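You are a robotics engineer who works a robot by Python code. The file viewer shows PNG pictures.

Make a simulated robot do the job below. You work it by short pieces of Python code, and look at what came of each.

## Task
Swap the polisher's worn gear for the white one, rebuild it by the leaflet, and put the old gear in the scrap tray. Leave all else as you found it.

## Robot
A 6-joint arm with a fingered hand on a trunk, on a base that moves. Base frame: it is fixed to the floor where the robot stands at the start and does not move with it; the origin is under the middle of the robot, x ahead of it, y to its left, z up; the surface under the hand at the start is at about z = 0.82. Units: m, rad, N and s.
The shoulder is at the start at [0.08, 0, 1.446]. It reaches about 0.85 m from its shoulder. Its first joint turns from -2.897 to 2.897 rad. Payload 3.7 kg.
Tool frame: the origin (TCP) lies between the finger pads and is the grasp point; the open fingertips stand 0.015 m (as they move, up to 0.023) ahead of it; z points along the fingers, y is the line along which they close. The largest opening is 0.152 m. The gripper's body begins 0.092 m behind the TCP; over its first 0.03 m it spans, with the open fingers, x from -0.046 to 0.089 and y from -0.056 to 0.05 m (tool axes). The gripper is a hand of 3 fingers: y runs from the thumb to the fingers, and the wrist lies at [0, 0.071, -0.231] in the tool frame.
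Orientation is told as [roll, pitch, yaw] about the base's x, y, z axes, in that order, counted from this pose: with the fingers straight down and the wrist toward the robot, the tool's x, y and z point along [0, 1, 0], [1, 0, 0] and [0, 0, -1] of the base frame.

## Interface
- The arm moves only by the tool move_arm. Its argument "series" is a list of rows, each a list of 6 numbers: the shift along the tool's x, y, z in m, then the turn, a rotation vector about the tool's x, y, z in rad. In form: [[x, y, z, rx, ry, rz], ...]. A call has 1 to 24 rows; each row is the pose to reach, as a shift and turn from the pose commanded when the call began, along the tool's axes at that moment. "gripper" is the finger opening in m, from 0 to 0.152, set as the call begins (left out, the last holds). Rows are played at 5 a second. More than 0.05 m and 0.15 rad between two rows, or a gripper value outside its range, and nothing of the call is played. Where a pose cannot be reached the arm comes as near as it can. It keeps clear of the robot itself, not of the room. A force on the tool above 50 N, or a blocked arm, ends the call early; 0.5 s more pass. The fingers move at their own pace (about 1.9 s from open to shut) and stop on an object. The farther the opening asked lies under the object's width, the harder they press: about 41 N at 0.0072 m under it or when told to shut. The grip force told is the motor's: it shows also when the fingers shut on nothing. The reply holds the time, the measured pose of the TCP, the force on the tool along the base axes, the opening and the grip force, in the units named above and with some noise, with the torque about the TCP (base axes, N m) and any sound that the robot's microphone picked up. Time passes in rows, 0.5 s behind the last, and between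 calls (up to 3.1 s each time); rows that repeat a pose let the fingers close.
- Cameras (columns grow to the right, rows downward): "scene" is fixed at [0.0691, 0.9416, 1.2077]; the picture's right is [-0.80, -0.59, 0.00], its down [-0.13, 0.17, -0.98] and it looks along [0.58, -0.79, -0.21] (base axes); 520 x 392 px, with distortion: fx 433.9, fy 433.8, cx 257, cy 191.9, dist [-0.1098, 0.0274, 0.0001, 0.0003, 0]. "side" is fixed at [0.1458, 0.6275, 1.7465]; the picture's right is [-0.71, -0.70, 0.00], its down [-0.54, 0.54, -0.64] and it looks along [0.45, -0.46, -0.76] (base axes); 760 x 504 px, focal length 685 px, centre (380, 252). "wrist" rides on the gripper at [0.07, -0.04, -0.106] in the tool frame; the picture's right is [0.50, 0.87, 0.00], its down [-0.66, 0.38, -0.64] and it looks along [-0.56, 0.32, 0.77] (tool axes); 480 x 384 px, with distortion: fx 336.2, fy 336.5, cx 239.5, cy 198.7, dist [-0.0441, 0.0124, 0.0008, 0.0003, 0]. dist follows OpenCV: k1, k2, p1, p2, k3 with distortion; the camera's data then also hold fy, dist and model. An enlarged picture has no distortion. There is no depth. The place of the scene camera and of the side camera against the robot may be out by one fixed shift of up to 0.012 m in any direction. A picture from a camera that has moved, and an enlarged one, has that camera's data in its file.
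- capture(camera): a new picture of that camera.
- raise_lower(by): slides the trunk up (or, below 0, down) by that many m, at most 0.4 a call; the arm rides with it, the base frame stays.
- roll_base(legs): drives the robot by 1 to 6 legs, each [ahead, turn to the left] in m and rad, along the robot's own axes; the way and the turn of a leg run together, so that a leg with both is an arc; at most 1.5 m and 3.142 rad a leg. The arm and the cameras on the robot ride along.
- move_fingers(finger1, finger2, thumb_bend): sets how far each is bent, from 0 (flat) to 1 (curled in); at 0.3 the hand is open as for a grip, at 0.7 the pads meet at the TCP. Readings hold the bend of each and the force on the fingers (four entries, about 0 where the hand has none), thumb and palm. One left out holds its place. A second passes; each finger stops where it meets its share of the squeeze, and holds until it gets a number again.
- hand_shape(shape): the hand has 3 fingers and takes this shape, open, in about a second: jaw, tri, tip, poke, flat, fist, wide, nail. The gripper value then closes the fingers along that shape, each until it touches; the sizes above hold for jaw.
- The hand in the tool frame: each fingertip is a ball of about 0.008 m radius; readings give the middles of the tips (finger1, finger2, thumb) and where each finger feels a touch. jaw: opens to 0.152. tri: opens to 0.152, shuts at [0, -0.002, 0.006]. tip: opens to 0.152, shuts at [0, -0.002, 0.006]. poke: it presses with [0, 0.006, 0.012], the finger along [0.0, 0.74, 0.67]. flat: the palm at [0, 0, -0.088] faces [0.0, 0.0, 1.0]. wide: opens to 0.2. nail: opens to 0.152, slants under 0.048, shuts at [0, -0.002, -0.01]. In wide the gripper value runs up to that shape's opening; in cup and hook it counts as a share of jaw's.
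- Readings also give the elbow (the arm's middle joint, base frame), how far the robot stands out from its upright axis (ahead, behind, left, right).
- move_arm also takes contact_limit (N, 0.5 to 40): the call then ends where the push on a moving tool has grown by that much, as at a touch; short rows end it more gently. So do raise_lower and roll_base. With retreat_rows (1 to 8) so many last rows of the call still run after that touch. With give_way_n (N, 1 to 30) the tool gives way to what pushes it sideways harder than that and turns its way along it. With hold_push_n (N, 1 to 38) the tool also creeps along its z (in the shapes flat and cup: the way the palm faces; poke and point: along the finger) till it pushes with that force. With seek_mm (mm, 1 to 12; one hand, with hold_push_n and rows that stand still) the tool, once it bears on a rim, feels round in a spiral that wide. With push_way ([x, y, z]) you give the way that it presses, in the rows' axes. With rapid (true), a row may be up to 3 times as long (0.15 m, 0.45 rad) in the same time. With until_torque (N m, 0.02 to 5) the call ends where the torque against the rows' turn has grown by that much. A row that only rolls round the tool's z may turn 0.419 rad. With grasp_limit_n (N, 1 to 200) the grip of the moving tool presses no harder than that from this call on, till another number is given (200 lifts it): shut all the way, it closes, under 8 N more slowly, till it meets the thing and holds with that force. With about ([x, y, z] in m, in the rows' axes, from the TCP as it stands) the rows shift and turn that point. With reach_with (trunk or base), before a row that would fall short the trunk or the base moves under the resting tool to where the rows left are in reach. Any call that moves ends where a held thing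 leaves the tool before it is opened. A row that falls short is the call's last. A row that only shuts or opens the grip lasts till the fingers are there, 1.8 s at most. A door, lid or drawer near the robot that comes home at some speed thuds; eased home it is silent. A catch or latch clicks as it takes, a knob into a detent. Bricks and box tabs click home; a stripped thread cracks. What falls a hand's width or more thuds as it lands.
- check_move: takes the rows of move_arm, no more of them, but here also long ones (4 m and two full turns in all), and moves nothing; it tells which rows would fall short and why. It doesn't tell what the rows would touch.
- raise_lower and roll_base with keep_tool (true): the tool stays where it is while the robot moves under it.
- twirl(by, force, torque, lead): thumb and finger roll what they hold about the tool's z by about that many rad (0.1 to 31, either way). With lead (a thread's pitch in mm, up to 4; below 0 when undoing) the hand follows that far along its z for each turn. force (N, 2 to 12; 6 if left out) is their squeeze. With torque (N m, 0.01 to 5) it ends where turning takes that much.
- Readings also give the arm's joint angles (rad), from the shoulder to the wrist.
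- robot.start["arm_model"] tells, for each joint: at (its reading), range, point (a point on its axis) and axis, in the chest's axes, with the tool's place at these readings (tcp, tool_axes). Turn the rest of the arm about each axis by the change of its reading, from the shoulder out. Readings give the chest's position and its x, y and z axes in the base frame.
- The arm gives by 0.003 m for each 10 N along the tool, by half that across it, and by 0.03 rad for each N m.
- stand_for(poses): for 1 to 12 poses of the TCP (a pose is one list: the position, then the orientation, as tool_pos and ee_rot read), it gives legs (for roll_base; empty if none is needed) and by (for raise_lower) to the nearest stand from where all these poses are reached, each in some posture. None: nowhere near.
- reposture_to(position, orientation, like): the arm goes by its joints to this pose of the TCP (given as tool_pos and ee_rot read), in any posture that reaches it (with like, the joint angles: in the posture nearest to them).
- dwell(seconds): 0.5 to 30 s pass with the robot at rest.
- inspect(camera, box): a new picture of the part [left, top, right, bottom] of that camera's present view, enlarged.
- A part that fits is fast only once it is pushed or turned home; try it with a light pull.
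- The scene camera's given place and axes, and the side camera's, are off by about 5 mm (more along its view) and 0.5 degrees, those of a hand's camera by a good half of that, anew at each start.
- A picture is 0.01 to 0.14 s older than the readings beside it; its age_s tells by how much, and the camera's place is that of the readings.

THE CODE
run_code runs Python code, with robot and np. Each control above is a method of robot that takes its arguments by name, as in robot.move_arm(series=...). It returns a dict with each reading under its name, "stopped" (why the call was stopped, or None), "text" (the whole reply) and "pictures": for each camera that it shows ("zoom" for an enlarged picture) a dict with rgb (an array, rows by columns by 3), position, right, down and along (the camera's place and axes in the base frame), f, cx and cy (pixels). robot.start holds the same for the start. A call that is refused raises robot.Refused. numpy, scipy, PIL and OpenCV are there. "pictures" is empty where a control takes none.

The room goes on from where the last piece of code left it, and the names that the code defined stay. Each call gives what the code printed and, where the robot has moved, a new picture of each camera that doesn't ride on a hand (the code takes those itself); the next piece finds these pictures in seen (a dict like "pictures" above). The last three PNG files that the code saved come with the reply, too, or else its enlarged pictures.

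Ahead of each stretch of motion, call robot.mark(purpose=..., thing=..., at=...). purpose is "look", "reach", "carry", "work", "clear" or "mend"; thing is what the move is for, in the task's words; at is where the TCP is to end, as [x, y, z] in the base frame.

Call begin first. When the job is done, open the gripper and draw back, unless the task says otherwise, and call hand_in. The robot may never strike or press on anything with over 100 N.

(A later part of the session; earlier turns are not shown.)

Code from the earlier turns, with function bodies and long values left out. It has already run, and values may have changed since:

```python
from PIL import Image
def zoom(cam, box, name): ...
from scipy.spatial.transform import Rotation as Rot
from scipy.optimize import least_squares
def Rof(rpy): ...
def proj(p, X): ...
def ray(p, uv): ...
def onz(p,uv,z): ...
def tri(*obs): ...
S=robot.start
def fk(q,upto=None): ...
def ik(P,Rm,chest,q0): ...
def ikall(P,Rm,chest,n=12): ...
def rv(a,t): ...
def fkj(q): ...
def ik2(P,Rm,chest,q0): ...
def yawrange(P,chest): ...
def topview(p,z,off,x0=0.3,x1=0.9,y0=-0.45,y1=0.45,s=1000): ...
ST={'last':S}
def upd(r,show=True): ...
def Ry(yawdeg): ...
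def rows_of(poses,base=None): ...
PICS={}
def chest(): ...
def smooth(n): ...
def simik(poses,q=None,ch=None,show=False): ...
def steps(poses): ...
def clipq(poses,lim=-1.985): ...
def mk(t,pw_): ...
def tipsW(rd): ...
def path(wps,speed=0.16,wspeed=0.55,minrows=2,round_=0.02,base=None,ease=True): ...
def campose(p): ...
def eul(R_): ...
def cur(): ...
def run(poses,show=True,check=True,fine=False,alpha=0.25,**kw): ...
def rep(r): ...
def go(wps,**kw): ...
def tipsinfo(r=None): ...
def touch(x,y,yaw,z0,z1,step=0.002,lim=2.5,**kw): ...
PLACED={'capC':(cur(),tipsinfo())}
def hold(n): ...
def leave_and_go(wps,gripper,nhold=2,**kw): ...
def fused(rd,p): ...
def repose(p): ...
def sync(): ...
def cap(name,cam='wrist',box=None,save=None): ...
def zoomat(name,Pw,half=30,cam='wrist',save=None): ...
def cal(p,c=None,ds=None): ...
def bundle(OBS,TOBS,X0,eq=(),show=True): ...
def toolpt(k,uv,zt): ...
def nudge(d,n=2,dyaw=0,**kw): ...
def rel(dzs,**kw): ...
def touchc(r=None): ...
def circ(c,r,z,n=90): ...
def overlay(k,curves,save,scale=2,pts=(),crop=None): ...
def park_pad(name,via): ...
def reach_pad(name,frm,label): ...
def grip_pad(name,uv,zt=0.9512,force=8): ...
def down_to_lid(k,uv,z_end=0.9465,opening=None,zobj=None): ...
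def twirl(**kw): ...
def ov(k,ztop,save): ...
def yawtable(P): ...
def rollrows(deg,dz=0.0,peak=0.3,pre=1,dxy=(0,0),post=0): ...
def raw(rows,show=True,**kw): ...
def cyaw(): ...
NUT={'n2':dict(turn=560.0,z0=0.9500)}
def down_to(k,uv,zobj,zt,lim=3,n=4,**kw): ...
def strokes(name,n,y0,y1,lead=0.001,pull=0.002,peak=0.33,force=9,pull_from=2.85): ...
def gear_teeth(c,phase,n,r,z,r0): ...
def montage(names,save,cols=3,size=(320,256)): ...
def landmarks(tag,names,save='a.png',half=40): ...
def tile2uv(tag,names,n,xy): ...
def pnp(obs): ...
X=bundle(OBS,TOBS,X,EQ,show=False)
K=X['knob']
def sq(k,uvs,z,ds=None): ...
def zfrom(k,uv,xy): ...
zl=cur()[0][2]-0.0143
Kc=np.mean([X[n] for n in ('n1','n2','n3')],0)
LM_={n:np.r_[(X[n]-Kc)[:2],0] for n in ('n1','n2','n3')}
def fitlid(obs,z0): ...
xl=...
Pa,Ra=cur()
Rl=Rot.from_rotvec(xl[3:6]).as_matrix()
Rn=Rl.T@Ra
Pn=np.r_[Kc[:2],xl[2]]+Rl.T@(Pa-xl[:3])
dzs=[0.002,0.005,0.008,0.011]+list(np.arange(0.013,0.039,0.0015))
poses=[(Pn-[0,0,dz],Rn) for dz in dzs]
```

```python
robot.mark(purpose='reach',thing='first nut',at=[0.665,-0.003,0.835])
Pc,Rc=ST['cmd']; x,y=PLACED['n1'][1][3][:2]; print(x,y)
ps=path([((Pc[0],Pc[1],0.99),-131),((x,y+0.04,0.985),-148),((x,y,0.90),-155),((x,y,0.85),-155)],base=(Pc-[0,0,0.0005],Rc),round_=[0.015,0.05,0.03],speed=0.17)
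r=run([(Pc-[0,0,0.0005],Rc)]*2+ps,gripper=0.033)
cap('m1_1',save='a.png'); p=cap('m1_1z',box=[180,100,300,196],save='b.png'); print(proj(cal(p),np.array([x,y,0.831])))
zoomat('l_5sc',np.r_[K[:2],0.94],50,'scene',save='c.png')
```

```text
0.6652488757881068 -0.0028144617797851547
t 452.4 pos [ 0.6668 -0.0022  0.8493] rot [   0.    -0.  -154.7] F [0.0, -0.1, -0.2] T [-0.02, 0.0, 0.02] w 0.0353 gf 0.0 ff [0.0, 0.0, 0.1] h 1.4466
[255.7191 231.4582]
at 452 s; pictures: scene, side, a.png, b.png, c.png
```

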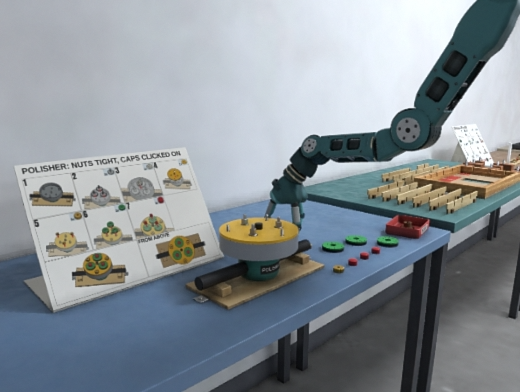

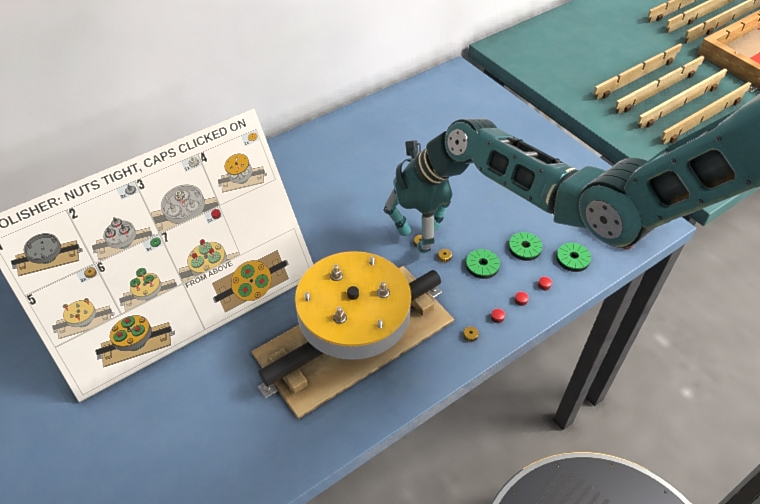

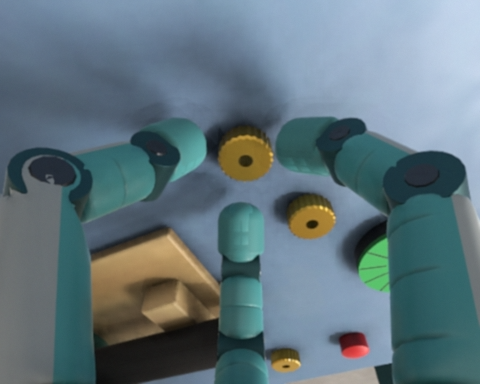

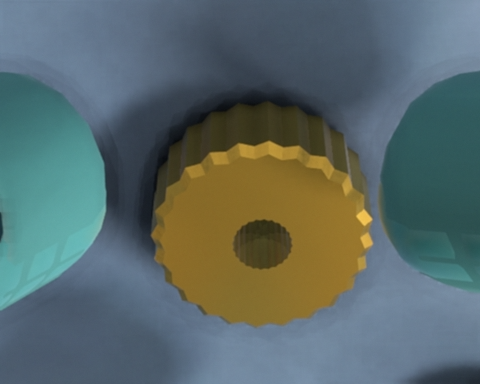

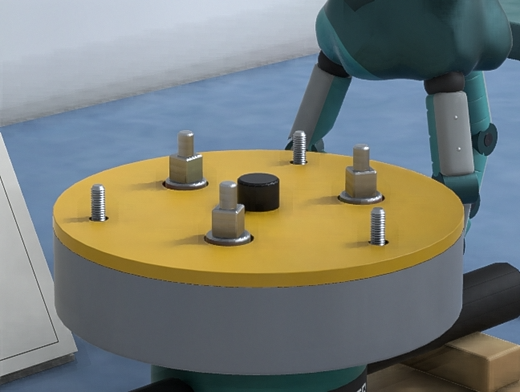

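```python
def pick_small(k,uv,ztop,zt,force):
    r=down_to(k,uv,ztop,zt,n=5,lim=2.5)
    r=run(hold(3),gripper=0.0,grasp_limit_n=force)
    print(tipsinfo(),touchc()); assert '-' not in r['touch']
    return ztop-cur()[0][2]
ztn=pick_small('m1_1z',(262.5,244),0.831,0.8352,10); print(ztn)
cap('m1_2z',box=[160,110,320,238],save='a.png')
n=X['n1']
robot.mark(purpose='carry',thing='first nut',at=[n[0],n[1],0.953])
Pc=ST['cmd'][0]
r=go([((Pc[0],Pc[1],0.90),-150),((0.665,0.06,0.995),-125),((n[0],n[1],0.995),-62),((n[0],n[1],0.967),-61)],round_=[0.03,0.05,0.015],speed=0.16)
print(touchc()); cap('m1_3',save='b.png'); cap('m1_3z',box=[160,110,320,238],save='c.png')
```

```text
[-0.0034 -0.0003 -0.0141]
t 453.9 pos [ 0.6637 -0.003   0.8358] rot [   0.1    0.1 -154.8] F [0.5, -0.1, 0.6] T [-0.04, -0.05, 0.01] w 0.0353 gf 0.0 ff [0.1, 0.0, 0.0] h 1.4466
t 455.6 pos [ 0.6635 -0.0028  0.8356] rot [   0.1    0.  -154.8] F [0.0, -0.4, -0.2] T [-0.03, 0.02, 0.01] w 0.0216 gf 9.8 ff [8.2, 8.0, 0.0] h 1.4465
    ['mean force: [0.01, -0.12, 0.32]', 'touch: [[0.0107, 0.0056, 0.0065], [-0.0103, 0.0056, 0.0049], [0.0004, -0.0114, 0.0063]]']
(array([ 0.0001, -0.0005]), np.float64(0.0171), array([0.0057, 0.0045, 0.006 ]), array([ 0.664 , -0.0027,  0.8303])) (array([0.0002, 0.0003]), np.float64(0.0117), array([0.0065, 0.0049, 0.0063]))
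-0.00464967934760796
t 460.4 pos [0.6447 0.2712 0.9659] rot [ -0.1  -0.3 -61.1] F [-0.3, -0.2, -0.2] T [0.0, 0.01, 0.02] w 0.0214 gf 10.1 ff [8.7, 8.0, 0.0] h 1.4466
    ['touch: [[0.0096, 0.0058, 0.0056], [-0.0095, 0.0061, 0.006], [-0.0005, -0.0119, 0.0053]]']
(array([-0.0001, -0.0004]), np.float64(0.0115), array([0.0056, 0.006 , 0.0053]))
at 460 s; pictures: scene, side, a.png, b.png, c.png
```

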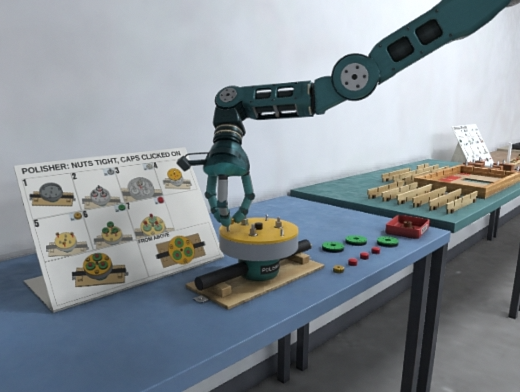

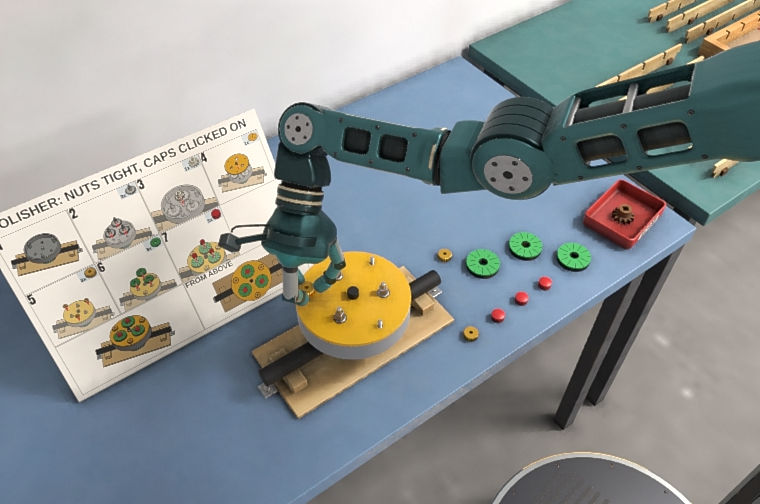

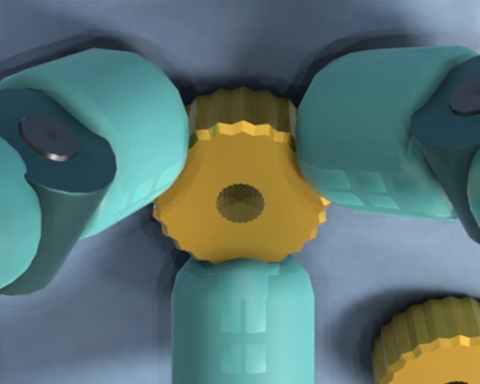

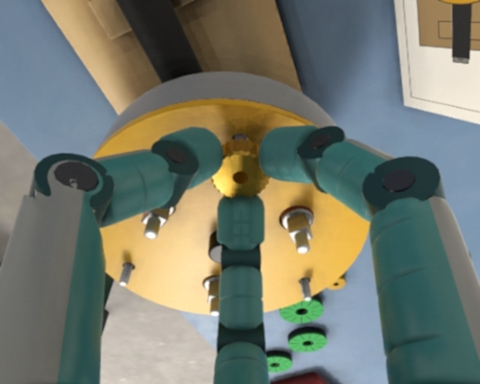

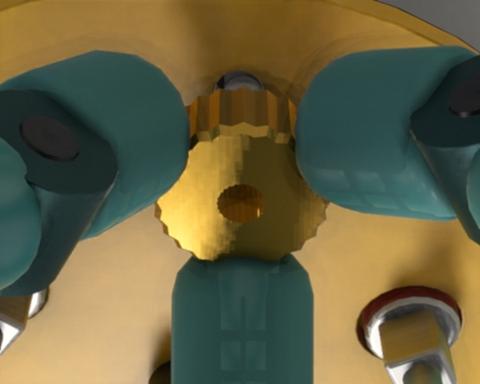

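```python
LM=['pinA','pinB','n2','n3']
landmarks('m13',LM,half=40)
zoomat('m1_3sd',np.r_[X['n1'][:2],0.955],25,'side',save='b.png')
```

```text
pinA pred in tile [160.3 159.7]
pinB pred in tile [160.9 160.7]
n2 pred in tile [160.1 160.3]
n3 pred in tile [159.7 160.8]
at 460 s; pictures: a.png, b.png
```

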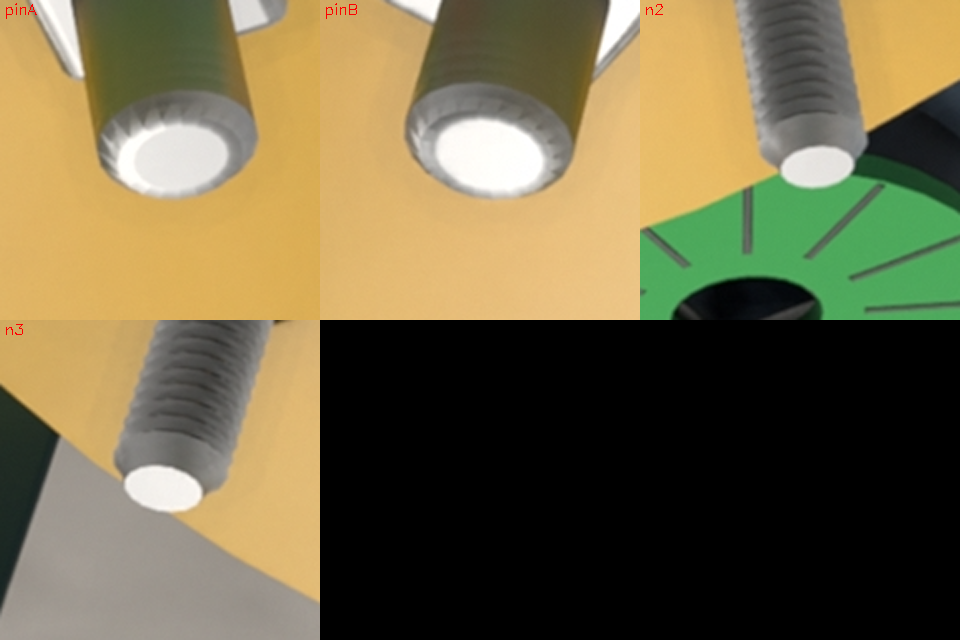

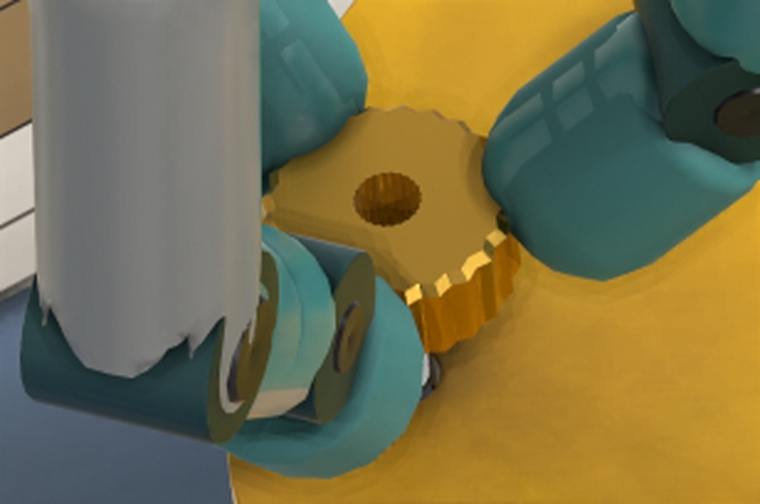

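```python
o=[('m13'+n_,n_,tile2uv('m13',LM,n_,xy)) for n_,xy in dict(pinA=(177,156),pinB=(490,153),n2=(817,166),n3=(163,488)).items()]
ds=pnp(o)
zt=cur()[0][2]+ds[2]-0.0042
a_=onz(cal(PICS['m1_3z'],ds=ds),(241,203),zt); b_=onz(cal(PICS['m1_3sd']),(387.5,199),zt); print(a_-X['n1'],b_-X['n1'])
d=X['n1'][:2]-(a_+b_)[:2]/2; print(d)
def lower(d,dzs,lim=3,dyaw=0):
    Pa,Ra=cur(); Rn=Rot.from_rotvec([0,0,np.radians(dyaw)]).as_matrix()@Ra
    return run([(np.r_[Pa[:2]+d,Pa[2]-dz],Rn) for dz in dzs],fine=True,contact_limit=lim)
r=lower(d,np.arange(0.0005,0.018,0.0012),lim=2.5)
cap('m1_4zz',box=[201,140,281,204],save='b.png')
```

```text
ds [-0.94 -0.4  -0.74] res mm [ 0.1   0.17 -0.07  0.29 -0.11 -0.15  0.05 -0.28]
[-0.0016 -0.0019  0.0122] [ 0.0009 -0.0018  0.0122]
[0.0003 0.0018]
t 462.2 pos [0.6451 0.2729 0.9618] rot [ -0.2  -0.3 -61.1] F [-0.3, -0.7, -0.5] T [0.01, -0.01, -0.02] w 0.0211 gf 10.4 ff [8.7, 8.3, 0.0] h 1.4466
    ['touch: [[0.0105, 0.0063, 0.0061], [-0.01, 0.0059, 0.0061], [0.0002, -0.012, 0.0053]]', "stopped in row 7: the force on the tool changed by as much as was asked; the commanded pose now lies on the row's line, as far along as the tool got"]
at 462 s; pictures: scene, side, b.png
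```

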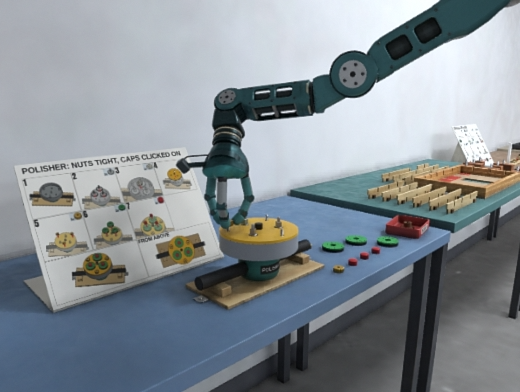

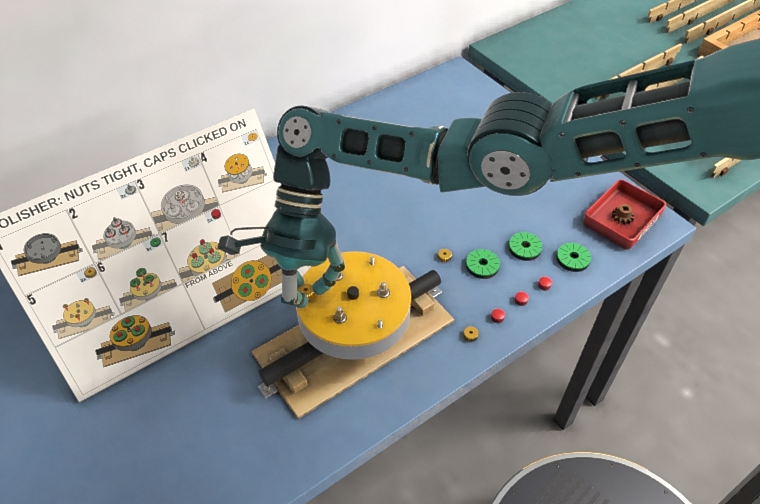

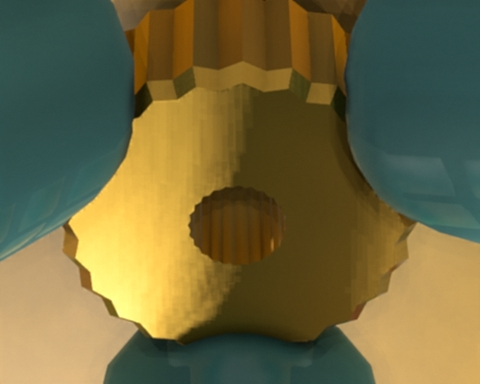

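```python
p=zoomat('m1_4sc',np.r_[X['n1'][:2],0.95],15,'scene',save='a.png'); print(proj(cal(p),X['n1']),proj(cal(p),np.r_[X['n1'][:2],0.9355]),proj(cal(p),np.r_[X['n1'][:2],0.9576]))
p=zoomat('m1_4sd',np.r_[X['n1'][:2],0.955],25,'side',save='b.png'); print(proj(cal(p),np.r_[X['n1'][:2],0.9576]))
p=cap('m1_4y',box=[201,120,281,184],save='c.png'); print(proj(cal(p),np.r_[X['n1'][:2],0.9355]), proj(cal(PICS['m1_4zz']),np.r_[X['n1'][:2],0.9576]))
```

```text
[254.1957 201.2767] [255.5761 289.0503] [253.2613 141.8544]
[382.3552 235.5022]
[238.6181 175.1195] [240.4179 225.8282]
at 462 s; pictures: a.png, b.png, c.png
```

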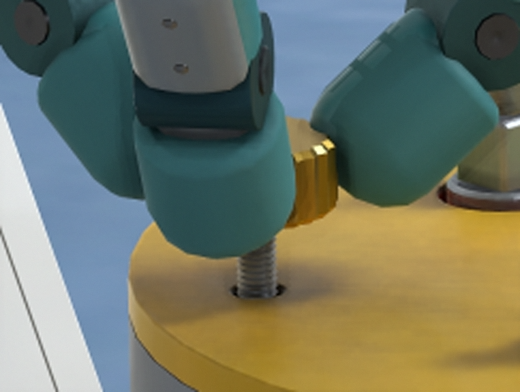

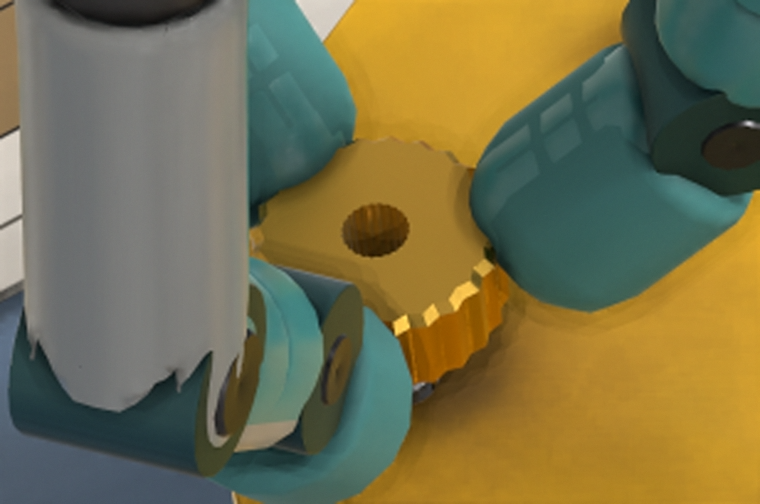

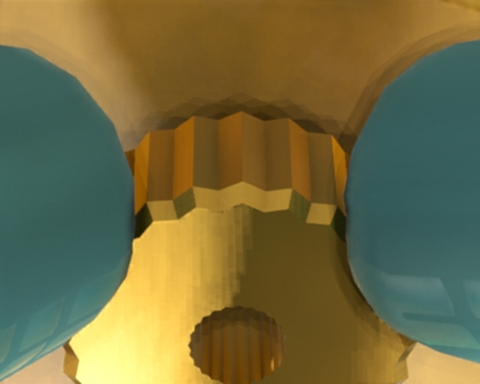

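```python
r=lower(np.array([-0.0002,-0.0013]),[0,0.0004]+list(np.arange(0.0012,0.013,0.0012)),lim=3)
cap('m1_5zz',box=[201,140,281,204],save='b.png'); p=zoomat('m1_5sc',np.r_[X['n1'][:2],0.95],15,'scene',save='a.png')
```

```text
t 465.4 pos [0.6455 0.2724 0.9518] rot [ -0.   -0.2 -61.1] F [-0.6, -0.1, 0.7] T [-0.04, -0.01, 0.0] w 0.0215 gf 10.0 ff [8.5, 8.1, 0.0] h 1.4466
    ['touch: [[0.0097, 0.0064, 0.0061], [-0.0108, 0.0056, 0.0045], [0.0003, -0.012, 0.0057]]', "stopped in row 12: the force on the tool changed by as much as was asked; the commanded pose now lies on the row's line, as far along as the tool got"]
at 465 s; pictures: scene, side, b.png, a.png
```

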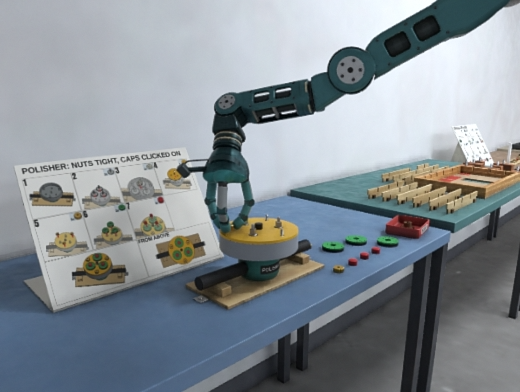

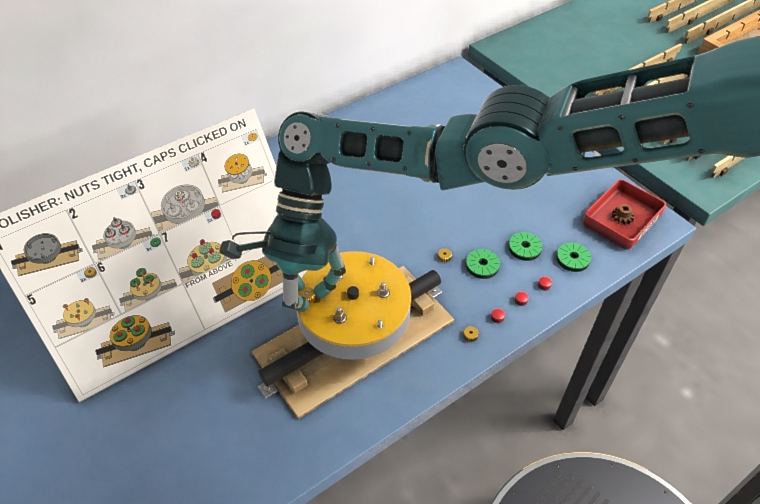

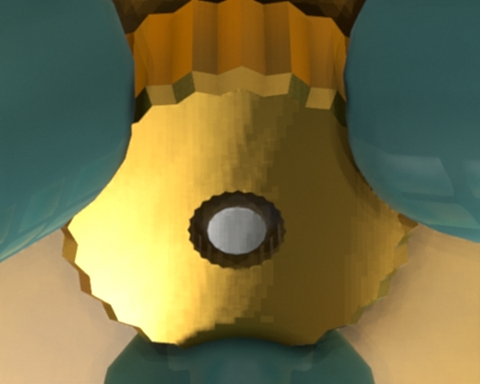

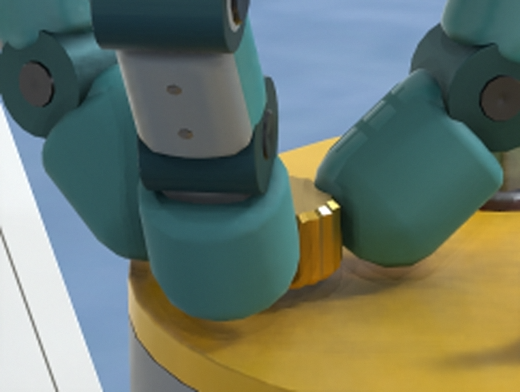

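```python
robot.mark(purpose='work',thing='first nut',at=[n[0],n[1],0.9503])
def tighten(name,nstroke,y0,y1,force=9,tq=0.12,first=False,peak=0.33,zg=0.9503):
    N=NUT[name]
    for i in range(nstroke):
        r1=dict(clock=0,stopped=None)
        if not(first and i==0):
            r1=raw(rollrows(y0-cyaw(),dz=zg-ST['cmd'][0][2],peak=0.41,pre=1),False,gripper=0.030)
            ys=cyaw()
            r=raw(rollrows(y1-ys,dz=-0.0002,peak=peak,pre=1),False,gripper=0.0,grasp_limit_n=force,until_torque=tq)
        else:
            ys=cyaw()
            r=raw(rollrows(y1-ys,dz=-0.0008,peak=0.25,pre=0),False,until_torque=tq)
        ye=np.degrees(r['ee_rot'][2]); N['turn']+=ys-ye
        print(r1['clock'],r['clock'],'turns %.2f'%(N['turn']/360),'yaw %.0f'%ye,'z',r['tool_pos'][2],'F',r['contact_force'],'Tz',r['wrist_torque'][2],'w',r['grip_width'],'gf',r['gripper_force'],r.get('heard') or '',r['stopped'] or '',r1['stopped'] or '')
        if r['stopped']: return 'stop'
        if r1['stopped'] or '-' in r.get('touch',['-']): print(r['text']); return 'trouble'
NUT['n1']=dict(turn=0.0)
print(ST['cmd'][0])
print(tighten('n1',3,-61,-139,first=True))
cap('m1_6zz',box=[201,140,281,204],save='b.png')
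```

```text
[0.6455 0.2724 0.9518]
0 467.4 turns 0.22 yaw -139 z 0.9518 F [-0.8, 0.0, 1.9] Tz 0.02 w 0.0218 gf 9.6   
469.8 473.0 turns 0.43 yaw -139 z 0.9499 F [-0.1, 0.3, 2.8] Tz 0.03 w 0.0206 gf 5.7   
475.7 478.2 turns 0.65 yaw -139 z 0.949 F [-1.5, 0.3, -0.1] Tz 0.05 w 0.022 gf 9.5   
None
at 478 s; pictures: scene, side, b.png
```

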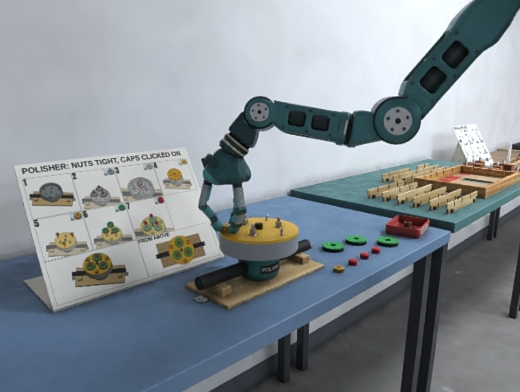

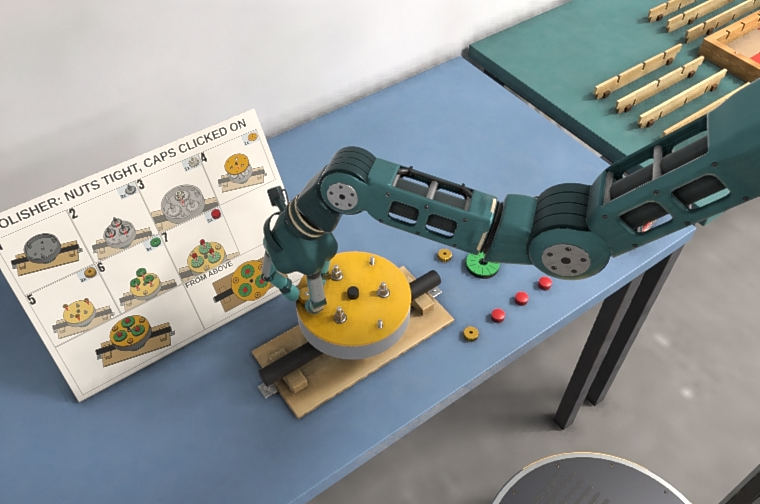

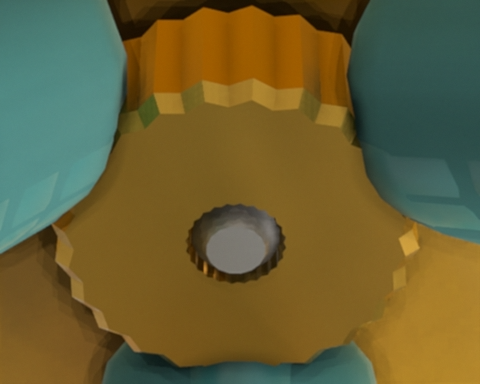

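```python
res=tighten('n1',14,-61,-139,zg=0.9507); print(res)
cap('m1_7zz',box=[201,140,281,204],save='b.png'); print(ST['last']['text'])
```

```text
480.7 482.7 turns 0.87 yaw -139 z 0.9484 F [0.6, -2.2, 0.3] Tz 0.06 w 0.026 gf 9.1   
484.6 486.6 turns 1.08 yaw -139 z 0.9497 F [-0.3, -1.5, -0.2] Tz 0.04 w 0.0247 gf 7.4   
488.9 491.3 turns 1.30 yaw -139 z 0.9494 F [-0.3, 0.0, -0.6] Tz 0.05 w 0.0195 gf 8.6   
494.1 495.9 turns 1.52 yaw -139 z 0.9494 F [-0.6, 0.4, -0.8] Tz 0.01 w 0.0215 gf 8.9   
498.3 500.3 turns 1.73 yaw -139 z 0.9494 F [-0.2, 0.2, -0.4] Tz 0.03 w 0.0223 gf 9.0   
502.8 504.8 turns 1.95 yaw -139 z 0.9494 F [1.1, -1.7, 1.5] Tz 0.02 w 0.0258 gf 7.8   
506.8 508.7 turns 2.16 yaw -139 z 0.9489 F [-0.4, -2.3, -0.2] Tz 0.03 w 0.0258 gf 8.7   
511.0 512.9 turns 2.38 yaw -139 z 0.9499 F [-1.3, 0.6, 0.0] Tz -0.02 w 0.0234 gf 7.5   
515.3 517.1 turns 2.60 yaw -139 z 0.9501 F [-0.6, 1.2, 0.8] Tz 0.05 w 0.0203 gf 9.0   
519.8 521.6 turns 2.81 yaw -139 z 0.9489 F [0.6, -2.3, -0.4] Tz 0.01 w 0.0264 gf 9.1   
523.7 526.0 turns 3.03 yaw -139 z 0.9488 F [-0.7, -1.1, -0.3] Tz 0.05 w 0.0264 gf 6.2   
528.1 530.1 turns 3.25 yaw -139 z 0.9494 F [-0.3, -0.2, -0.1] Tz 0.01 w 0.0239 gf 6.2   
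532.6 534.4 turns 3.46 yaw -139 z 0.9497 F [-0.3, 0.6, 0.2] Tz 0.09 w 0.0217 gf 9.1   
536.9 538.9 turns 3.68 yaw -139 z 0.9479 F [-0.6, -2.6, -0.2] Tz 0.09 w 0.0252 gf 9.0   
None
clock: 538.9
tool_pos: [0.6441, 0.2705, 0.9479]
ee_rot: [0.0, 0.002, -2.427]
contact_force: [-0.6, -2.6, -0.2]
wrist_torque: [-0.02, 0.0, 0.09]
grip_width: 0.0252
gripper_force: 9.0
shape: tip
bend: [0.67, 0.67, 0.63]
finger forces: [6.5, 6.2, 0.0, 0.0, 4.3, 0.0]
fingertips: [[0.0132, 0.0086, 0.0049], [-0.0131, 0.0086, 0.0042], [0.0007, -0.019, 0.0042]]
touch: [[0.0089, 0.0055, 0.0053], [-0.0101, 0.0062, 0.0051], [-0.0004, -0.0141, 0.0042]]
joint angles: [-0.501, 0.534, 0.0, 1.204, 0.155, -1.056, 2.901]
elbow: [0.3581, 0.0959, 1.171]
joints allow a turn about the tool's z of: [0.0, -1.396]
trunk travel left (down, up): [-0.807, 0.033]
robot x, y, heading: [0.0983, -0.0009, 0.001]
stands out: [0.649, 0.268, 0.324, 0.304]
chest position: [0.1002, -0.0014, 1.4467]
chest axes: [[1.0, -0.0001, -0.0001], [0.0001, 1.0, 0.0002], [0.0001, -0.0002, 1.0]]
at 539 s; pictures: scene, side, b.png
```

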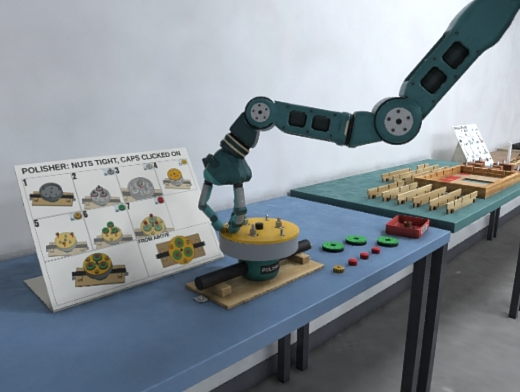

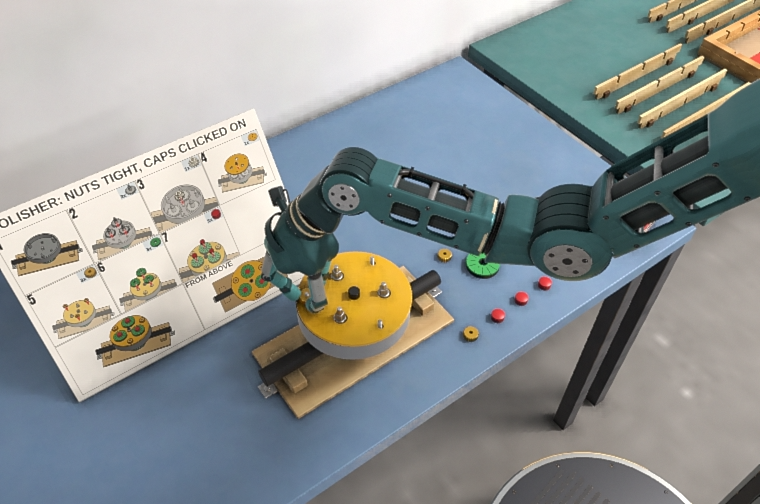

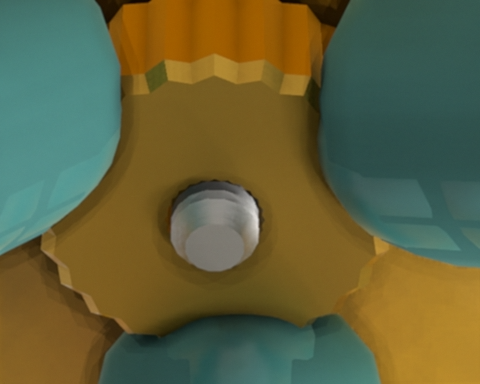

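```python
p=zoomat('chk_sd',np.r_[K[:2],0.9],110,'side')
overlay('chk_sd',[circ(K,0.085,0.9355)],'a.png',pts=[X['pinA'],X['pinB'],X['pinC'],X['n2'],X['n3'],X['knob']])
p=zoomat('chk_sc',np.r_[K[:2],0.9],80,'scene')
overlay('chk_sc',[circ(K,0.085,0.9355)],'b.png',pts=[X['pinA'],X['pinB'],X['pinC'],X['n2'],X['n3'],X['knob']])
a0=S['pictures']['side']['rgb'].astype(float); a1=cap('_s','side')['rgb'].astype(float)
Image.fromarray(np.clip(128+2*(a1-a0),0,255).astype(np.uint8)[200:440,220:480]).resize((1040,960)).save('c.png')
```

```text
at 539 s; pictures: a.png, b.png, c.png
```

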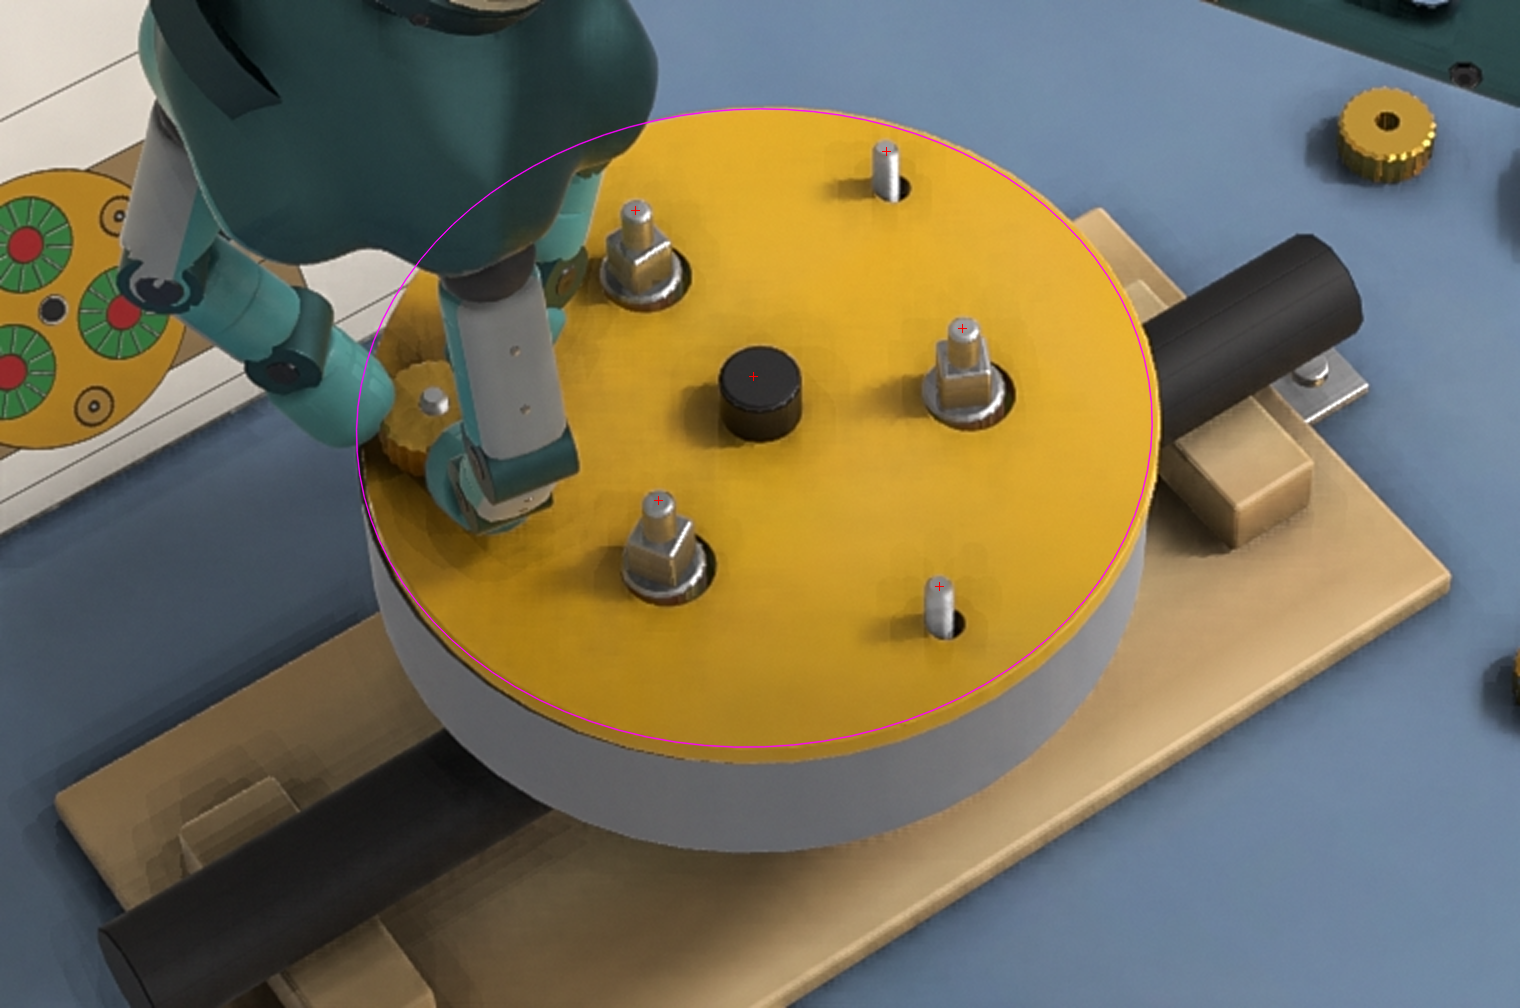

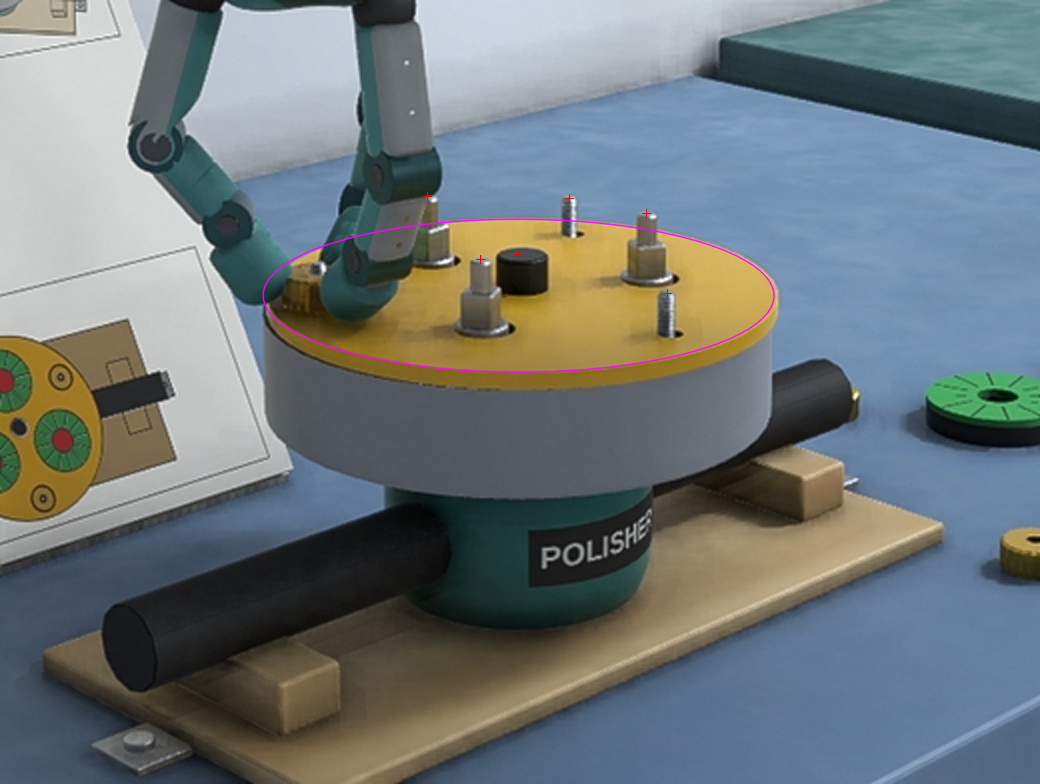

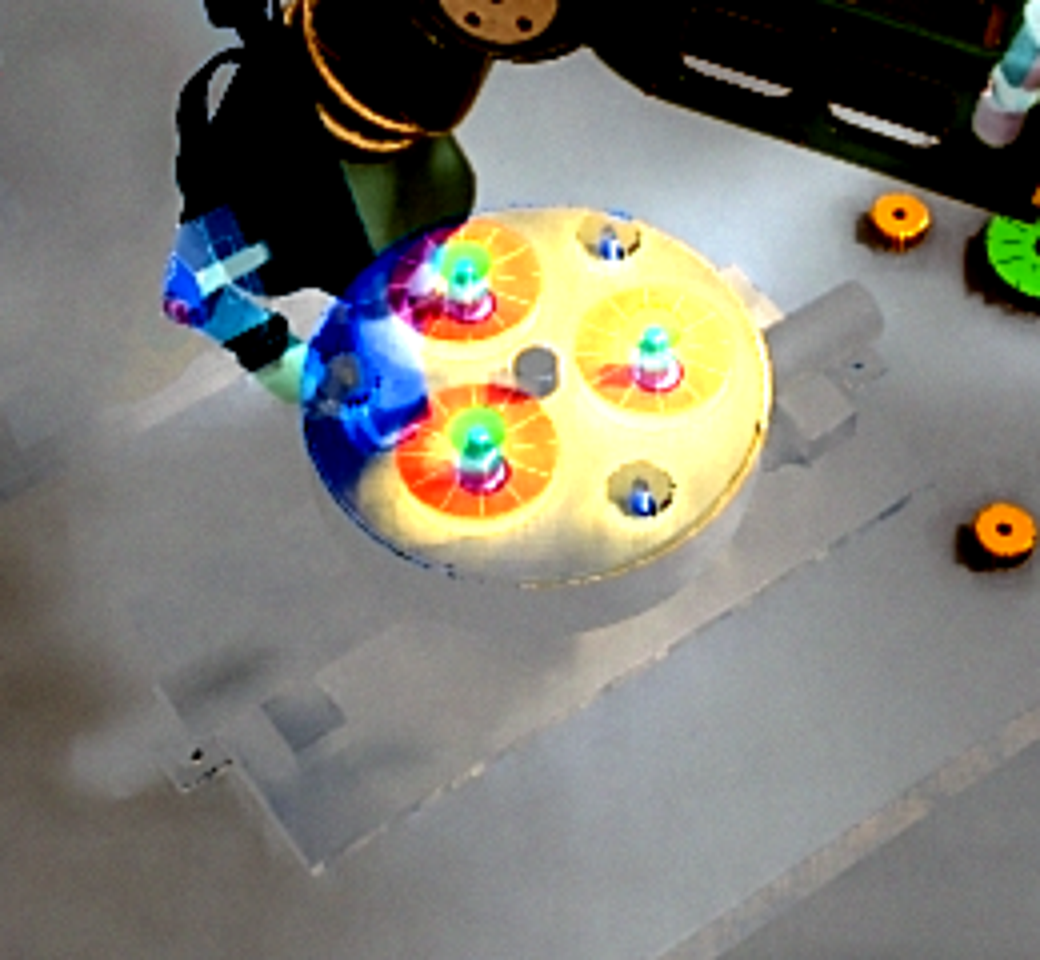

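```python
robot.mark(purpose='mend',thing='lid',at=[K[0],K[1],0.951])
r=raw(rollrows(35,dz=0.0003,peak=0.2,pre=0))
cap('m1_8zz',box=[201,140,281,204],save='a.png')
kn=onz(cal(PICS['chk_sd']),(380.3,189.6),X['knob'][2]); print(kn-X['knob'])
Pc,Rc=ST['cmd']
r=leave_and_go([((Pc[0],Pc[1],0.985),-108),((kn[0],kn[1],0.985),-129.5),((kn[0],kn[1],0.962),-129.5)],0.029,round_=[0.012,0.012],speed=0.12)
cap('k2_1',save='b.png'); p=cap('k2_1z',box=[180,100,300,196],save='c.png'); print(proj(cal(p),X['knob']))
```

```text
t 540.2 pos [0.6447 0.2706 0.9494] rot [   0.1    0.  -104.1] F [-0.3, -3.0, -0.3] T [-0.01, 0.0, -0.02] w 0.0247 gf 8.7 ff [6.6, 6.3, 0.1] h 1.4467
    ['touch: [[0.0099, 0.0053, 0.0048], [-0.0096, 0.0059, 0.0039], [-0.0022, -0.013, 0.0035]]']
[-0.0017 -0.0007  0.    ]
t 542.9 pos [0.5992 0.2172 0.96  ] rot [  -0.2    0.3 -129.6] F [0.3, 0.5, -0.7] T [0.01, 0.03, 0.0] w 0.0292 gf 0.0 ff [0.0, 0.0, 0.0] h 1.4467
[223.1198 234.6388]
at 543 s; pictures: scene, side, a.png, b.png, c.png
```

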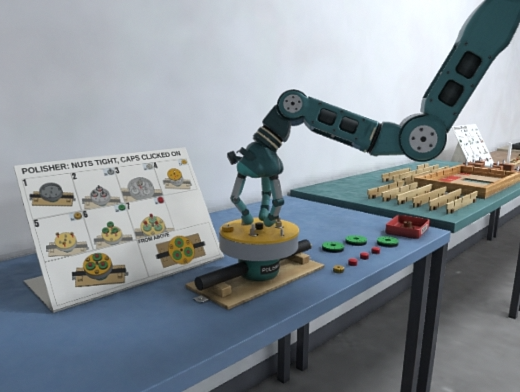

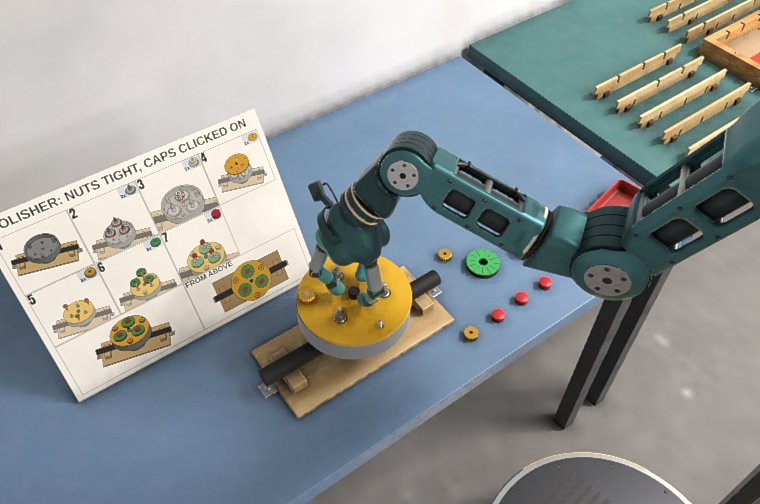

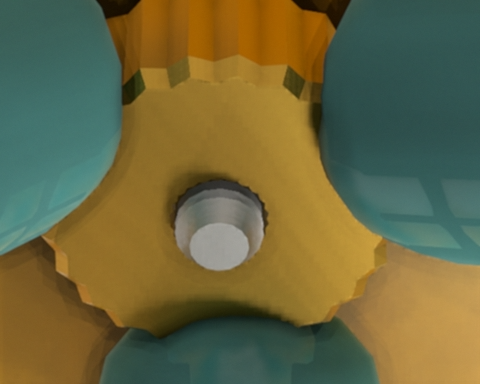

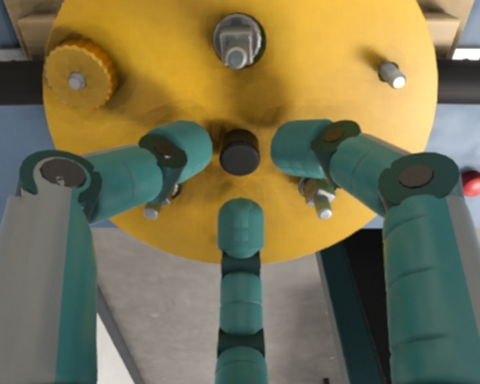

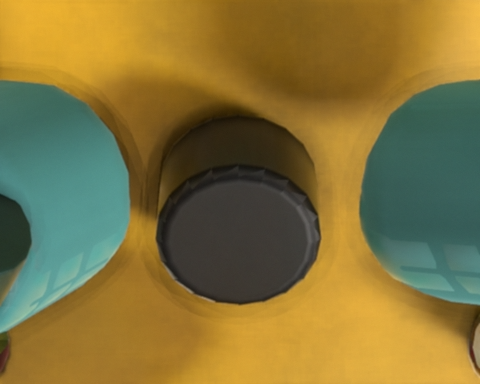

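```python
ds=pnp([('k2_1','n1',(76,82)),('k2_1','n2',(398.5,82)),('k2_1','pinA',(236,59.5)),('k2_1','pinB',(150,213.5)),('k2_1','pinC',(325,214))])
off_=onz(cal(PICS['k2_1z'],ds=ds),(238.5,239),X['knob'][2])-X['knob']; print(off_)
r=down_to('k2_1z',(238.5,239),X['knob'][2],0.9508,n=3)
r=run(hold(3),gripper=0.0,grasp_limit_n=14)
sh=-(off_[:2]+(kn-X['knob'])[:2])/2
sh=sh*(1+0.0004/np.linalg.norm(sh)); print(sh)
r=nudge([sh[0],sh[1],0],n=3,contact_limit=8)
cap('k2_2',save='a.png'); zoomat('chk2_sd',np.r_[K[:2],0.93],70,'side'); overlay('chk2_sd',[circ(K,0.0855,0.9355)],'b.png',scale=1)
```

```text
ds [-0.1   0.69  0.4 ] res mm [-0.19  0.14 -0.05  0.05  0.02 -0.49  0.52  0.12 -0.31  0.18]
[-0.0012 -0.0008  0.    ]
[ 0.0018  0.0003 -0.0092]
t 543.8 pos [0.6012 0.2178 0.9508] rot [  -0.2    0.2 -129.5] F [0.5, 0.6, 1.1] T [0.01, 0.03, -0.01] w 0.0292 gf 0.0 ff [0.0, 0.1, 0.0] h 1.4467
t 545.4 pos [0.6014 0.2181 0.9505] rot [  -0.2    0.2 -129.5] F [0.8, 0.2, 0.3] T [0.02, 0.0, 0.04] w 0.0141 gf 9.6 ff [7.8, 9.0, 0.0] h 1.4467
    ['mean force: [0.18, 0.28, 0.13]', 'touch: [[0.0068, 0.0049, 0.0061], [-0.0094, 0.0053, 0.0062], [-0.0007, -0.0093, 0.0057]]']
[0.0018 0.0009]
t 546.4 pos [0.6018 0.2186 0.9504] rot [  -0.2    0.2 -129.5] F [-1.3, -0.6, 0.2] T [-0.04, 0.01, 0.01] w 0.0139 gf 9.8 ff [8.2, 9.9, 0.1] h 1.4467
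    ['touch: [[0.0069, 0.0051, 0.005], [-0.0088, 0.0052, 0.0054], [-0.0013, -0.0073, 0.0051]]']
at 546 s; pictures: scene, side, a.png, b.png
```

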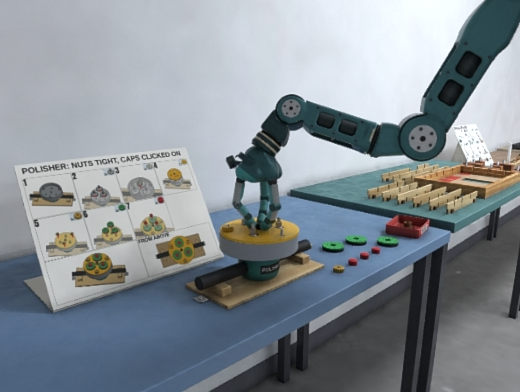

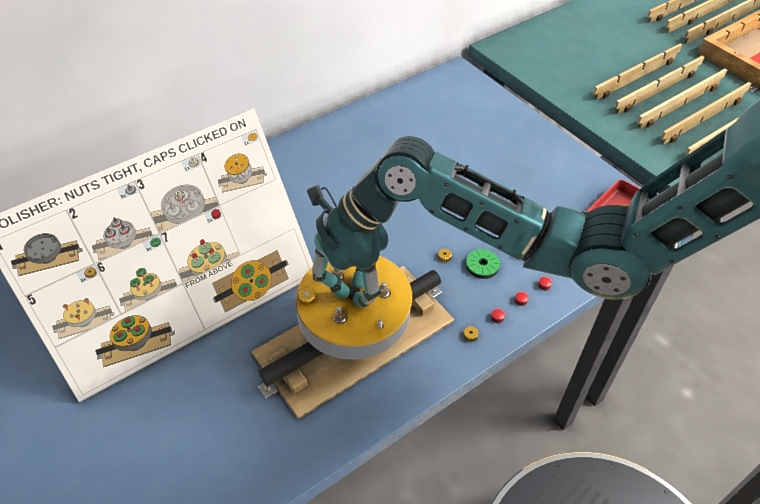

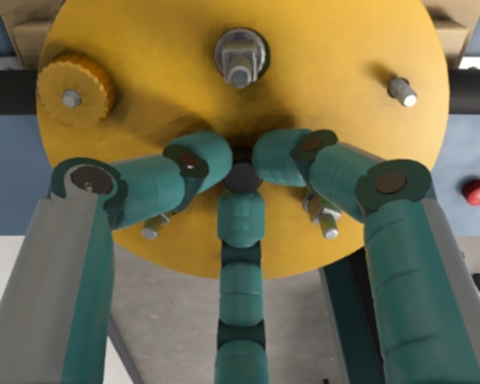

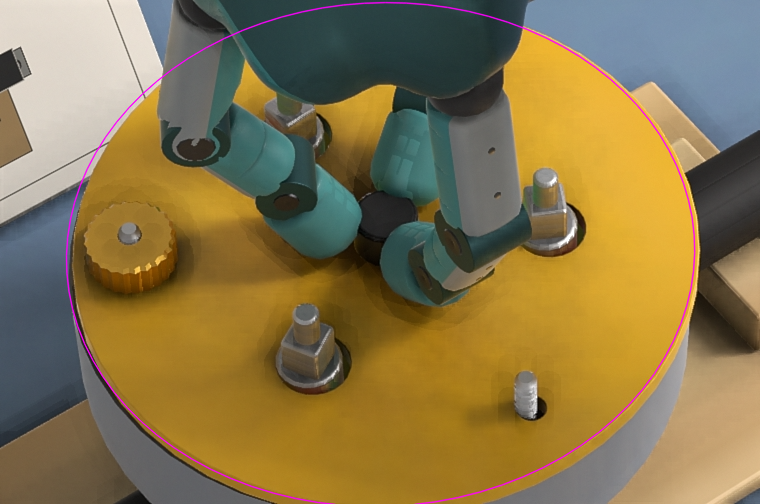

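```python
r=nudge([0.0016,0.0012,0],n=3,contact_limit=8)
cap('k2_3',save='a.png'); zoomat('chk2_sd',np.r_[K[:2],0.93],70,'side'); overlay('chk2_sd',[circ(K,0.0855,0.9355)],'b.png',scale=1)
```

```text
t 547.5 pos [0.6026 0.2196 0.9508] rot [  -0.3    0.1 -129.5] F [-3.0, -2.9, 1.1] T [-0.02, 0.06, 0.01] w 0.0136 gf 14.1 ff [10.9, 13.5, 0.0] h 1.4454
    ['touch: [[0.0075, 0.0061, 0.0053], [-0.0088, 0.0063, 0.0059], [-0.0007, -0.0066, 0.006]]']
at 547 s; pictures: scene, side, a.png, b.png
```

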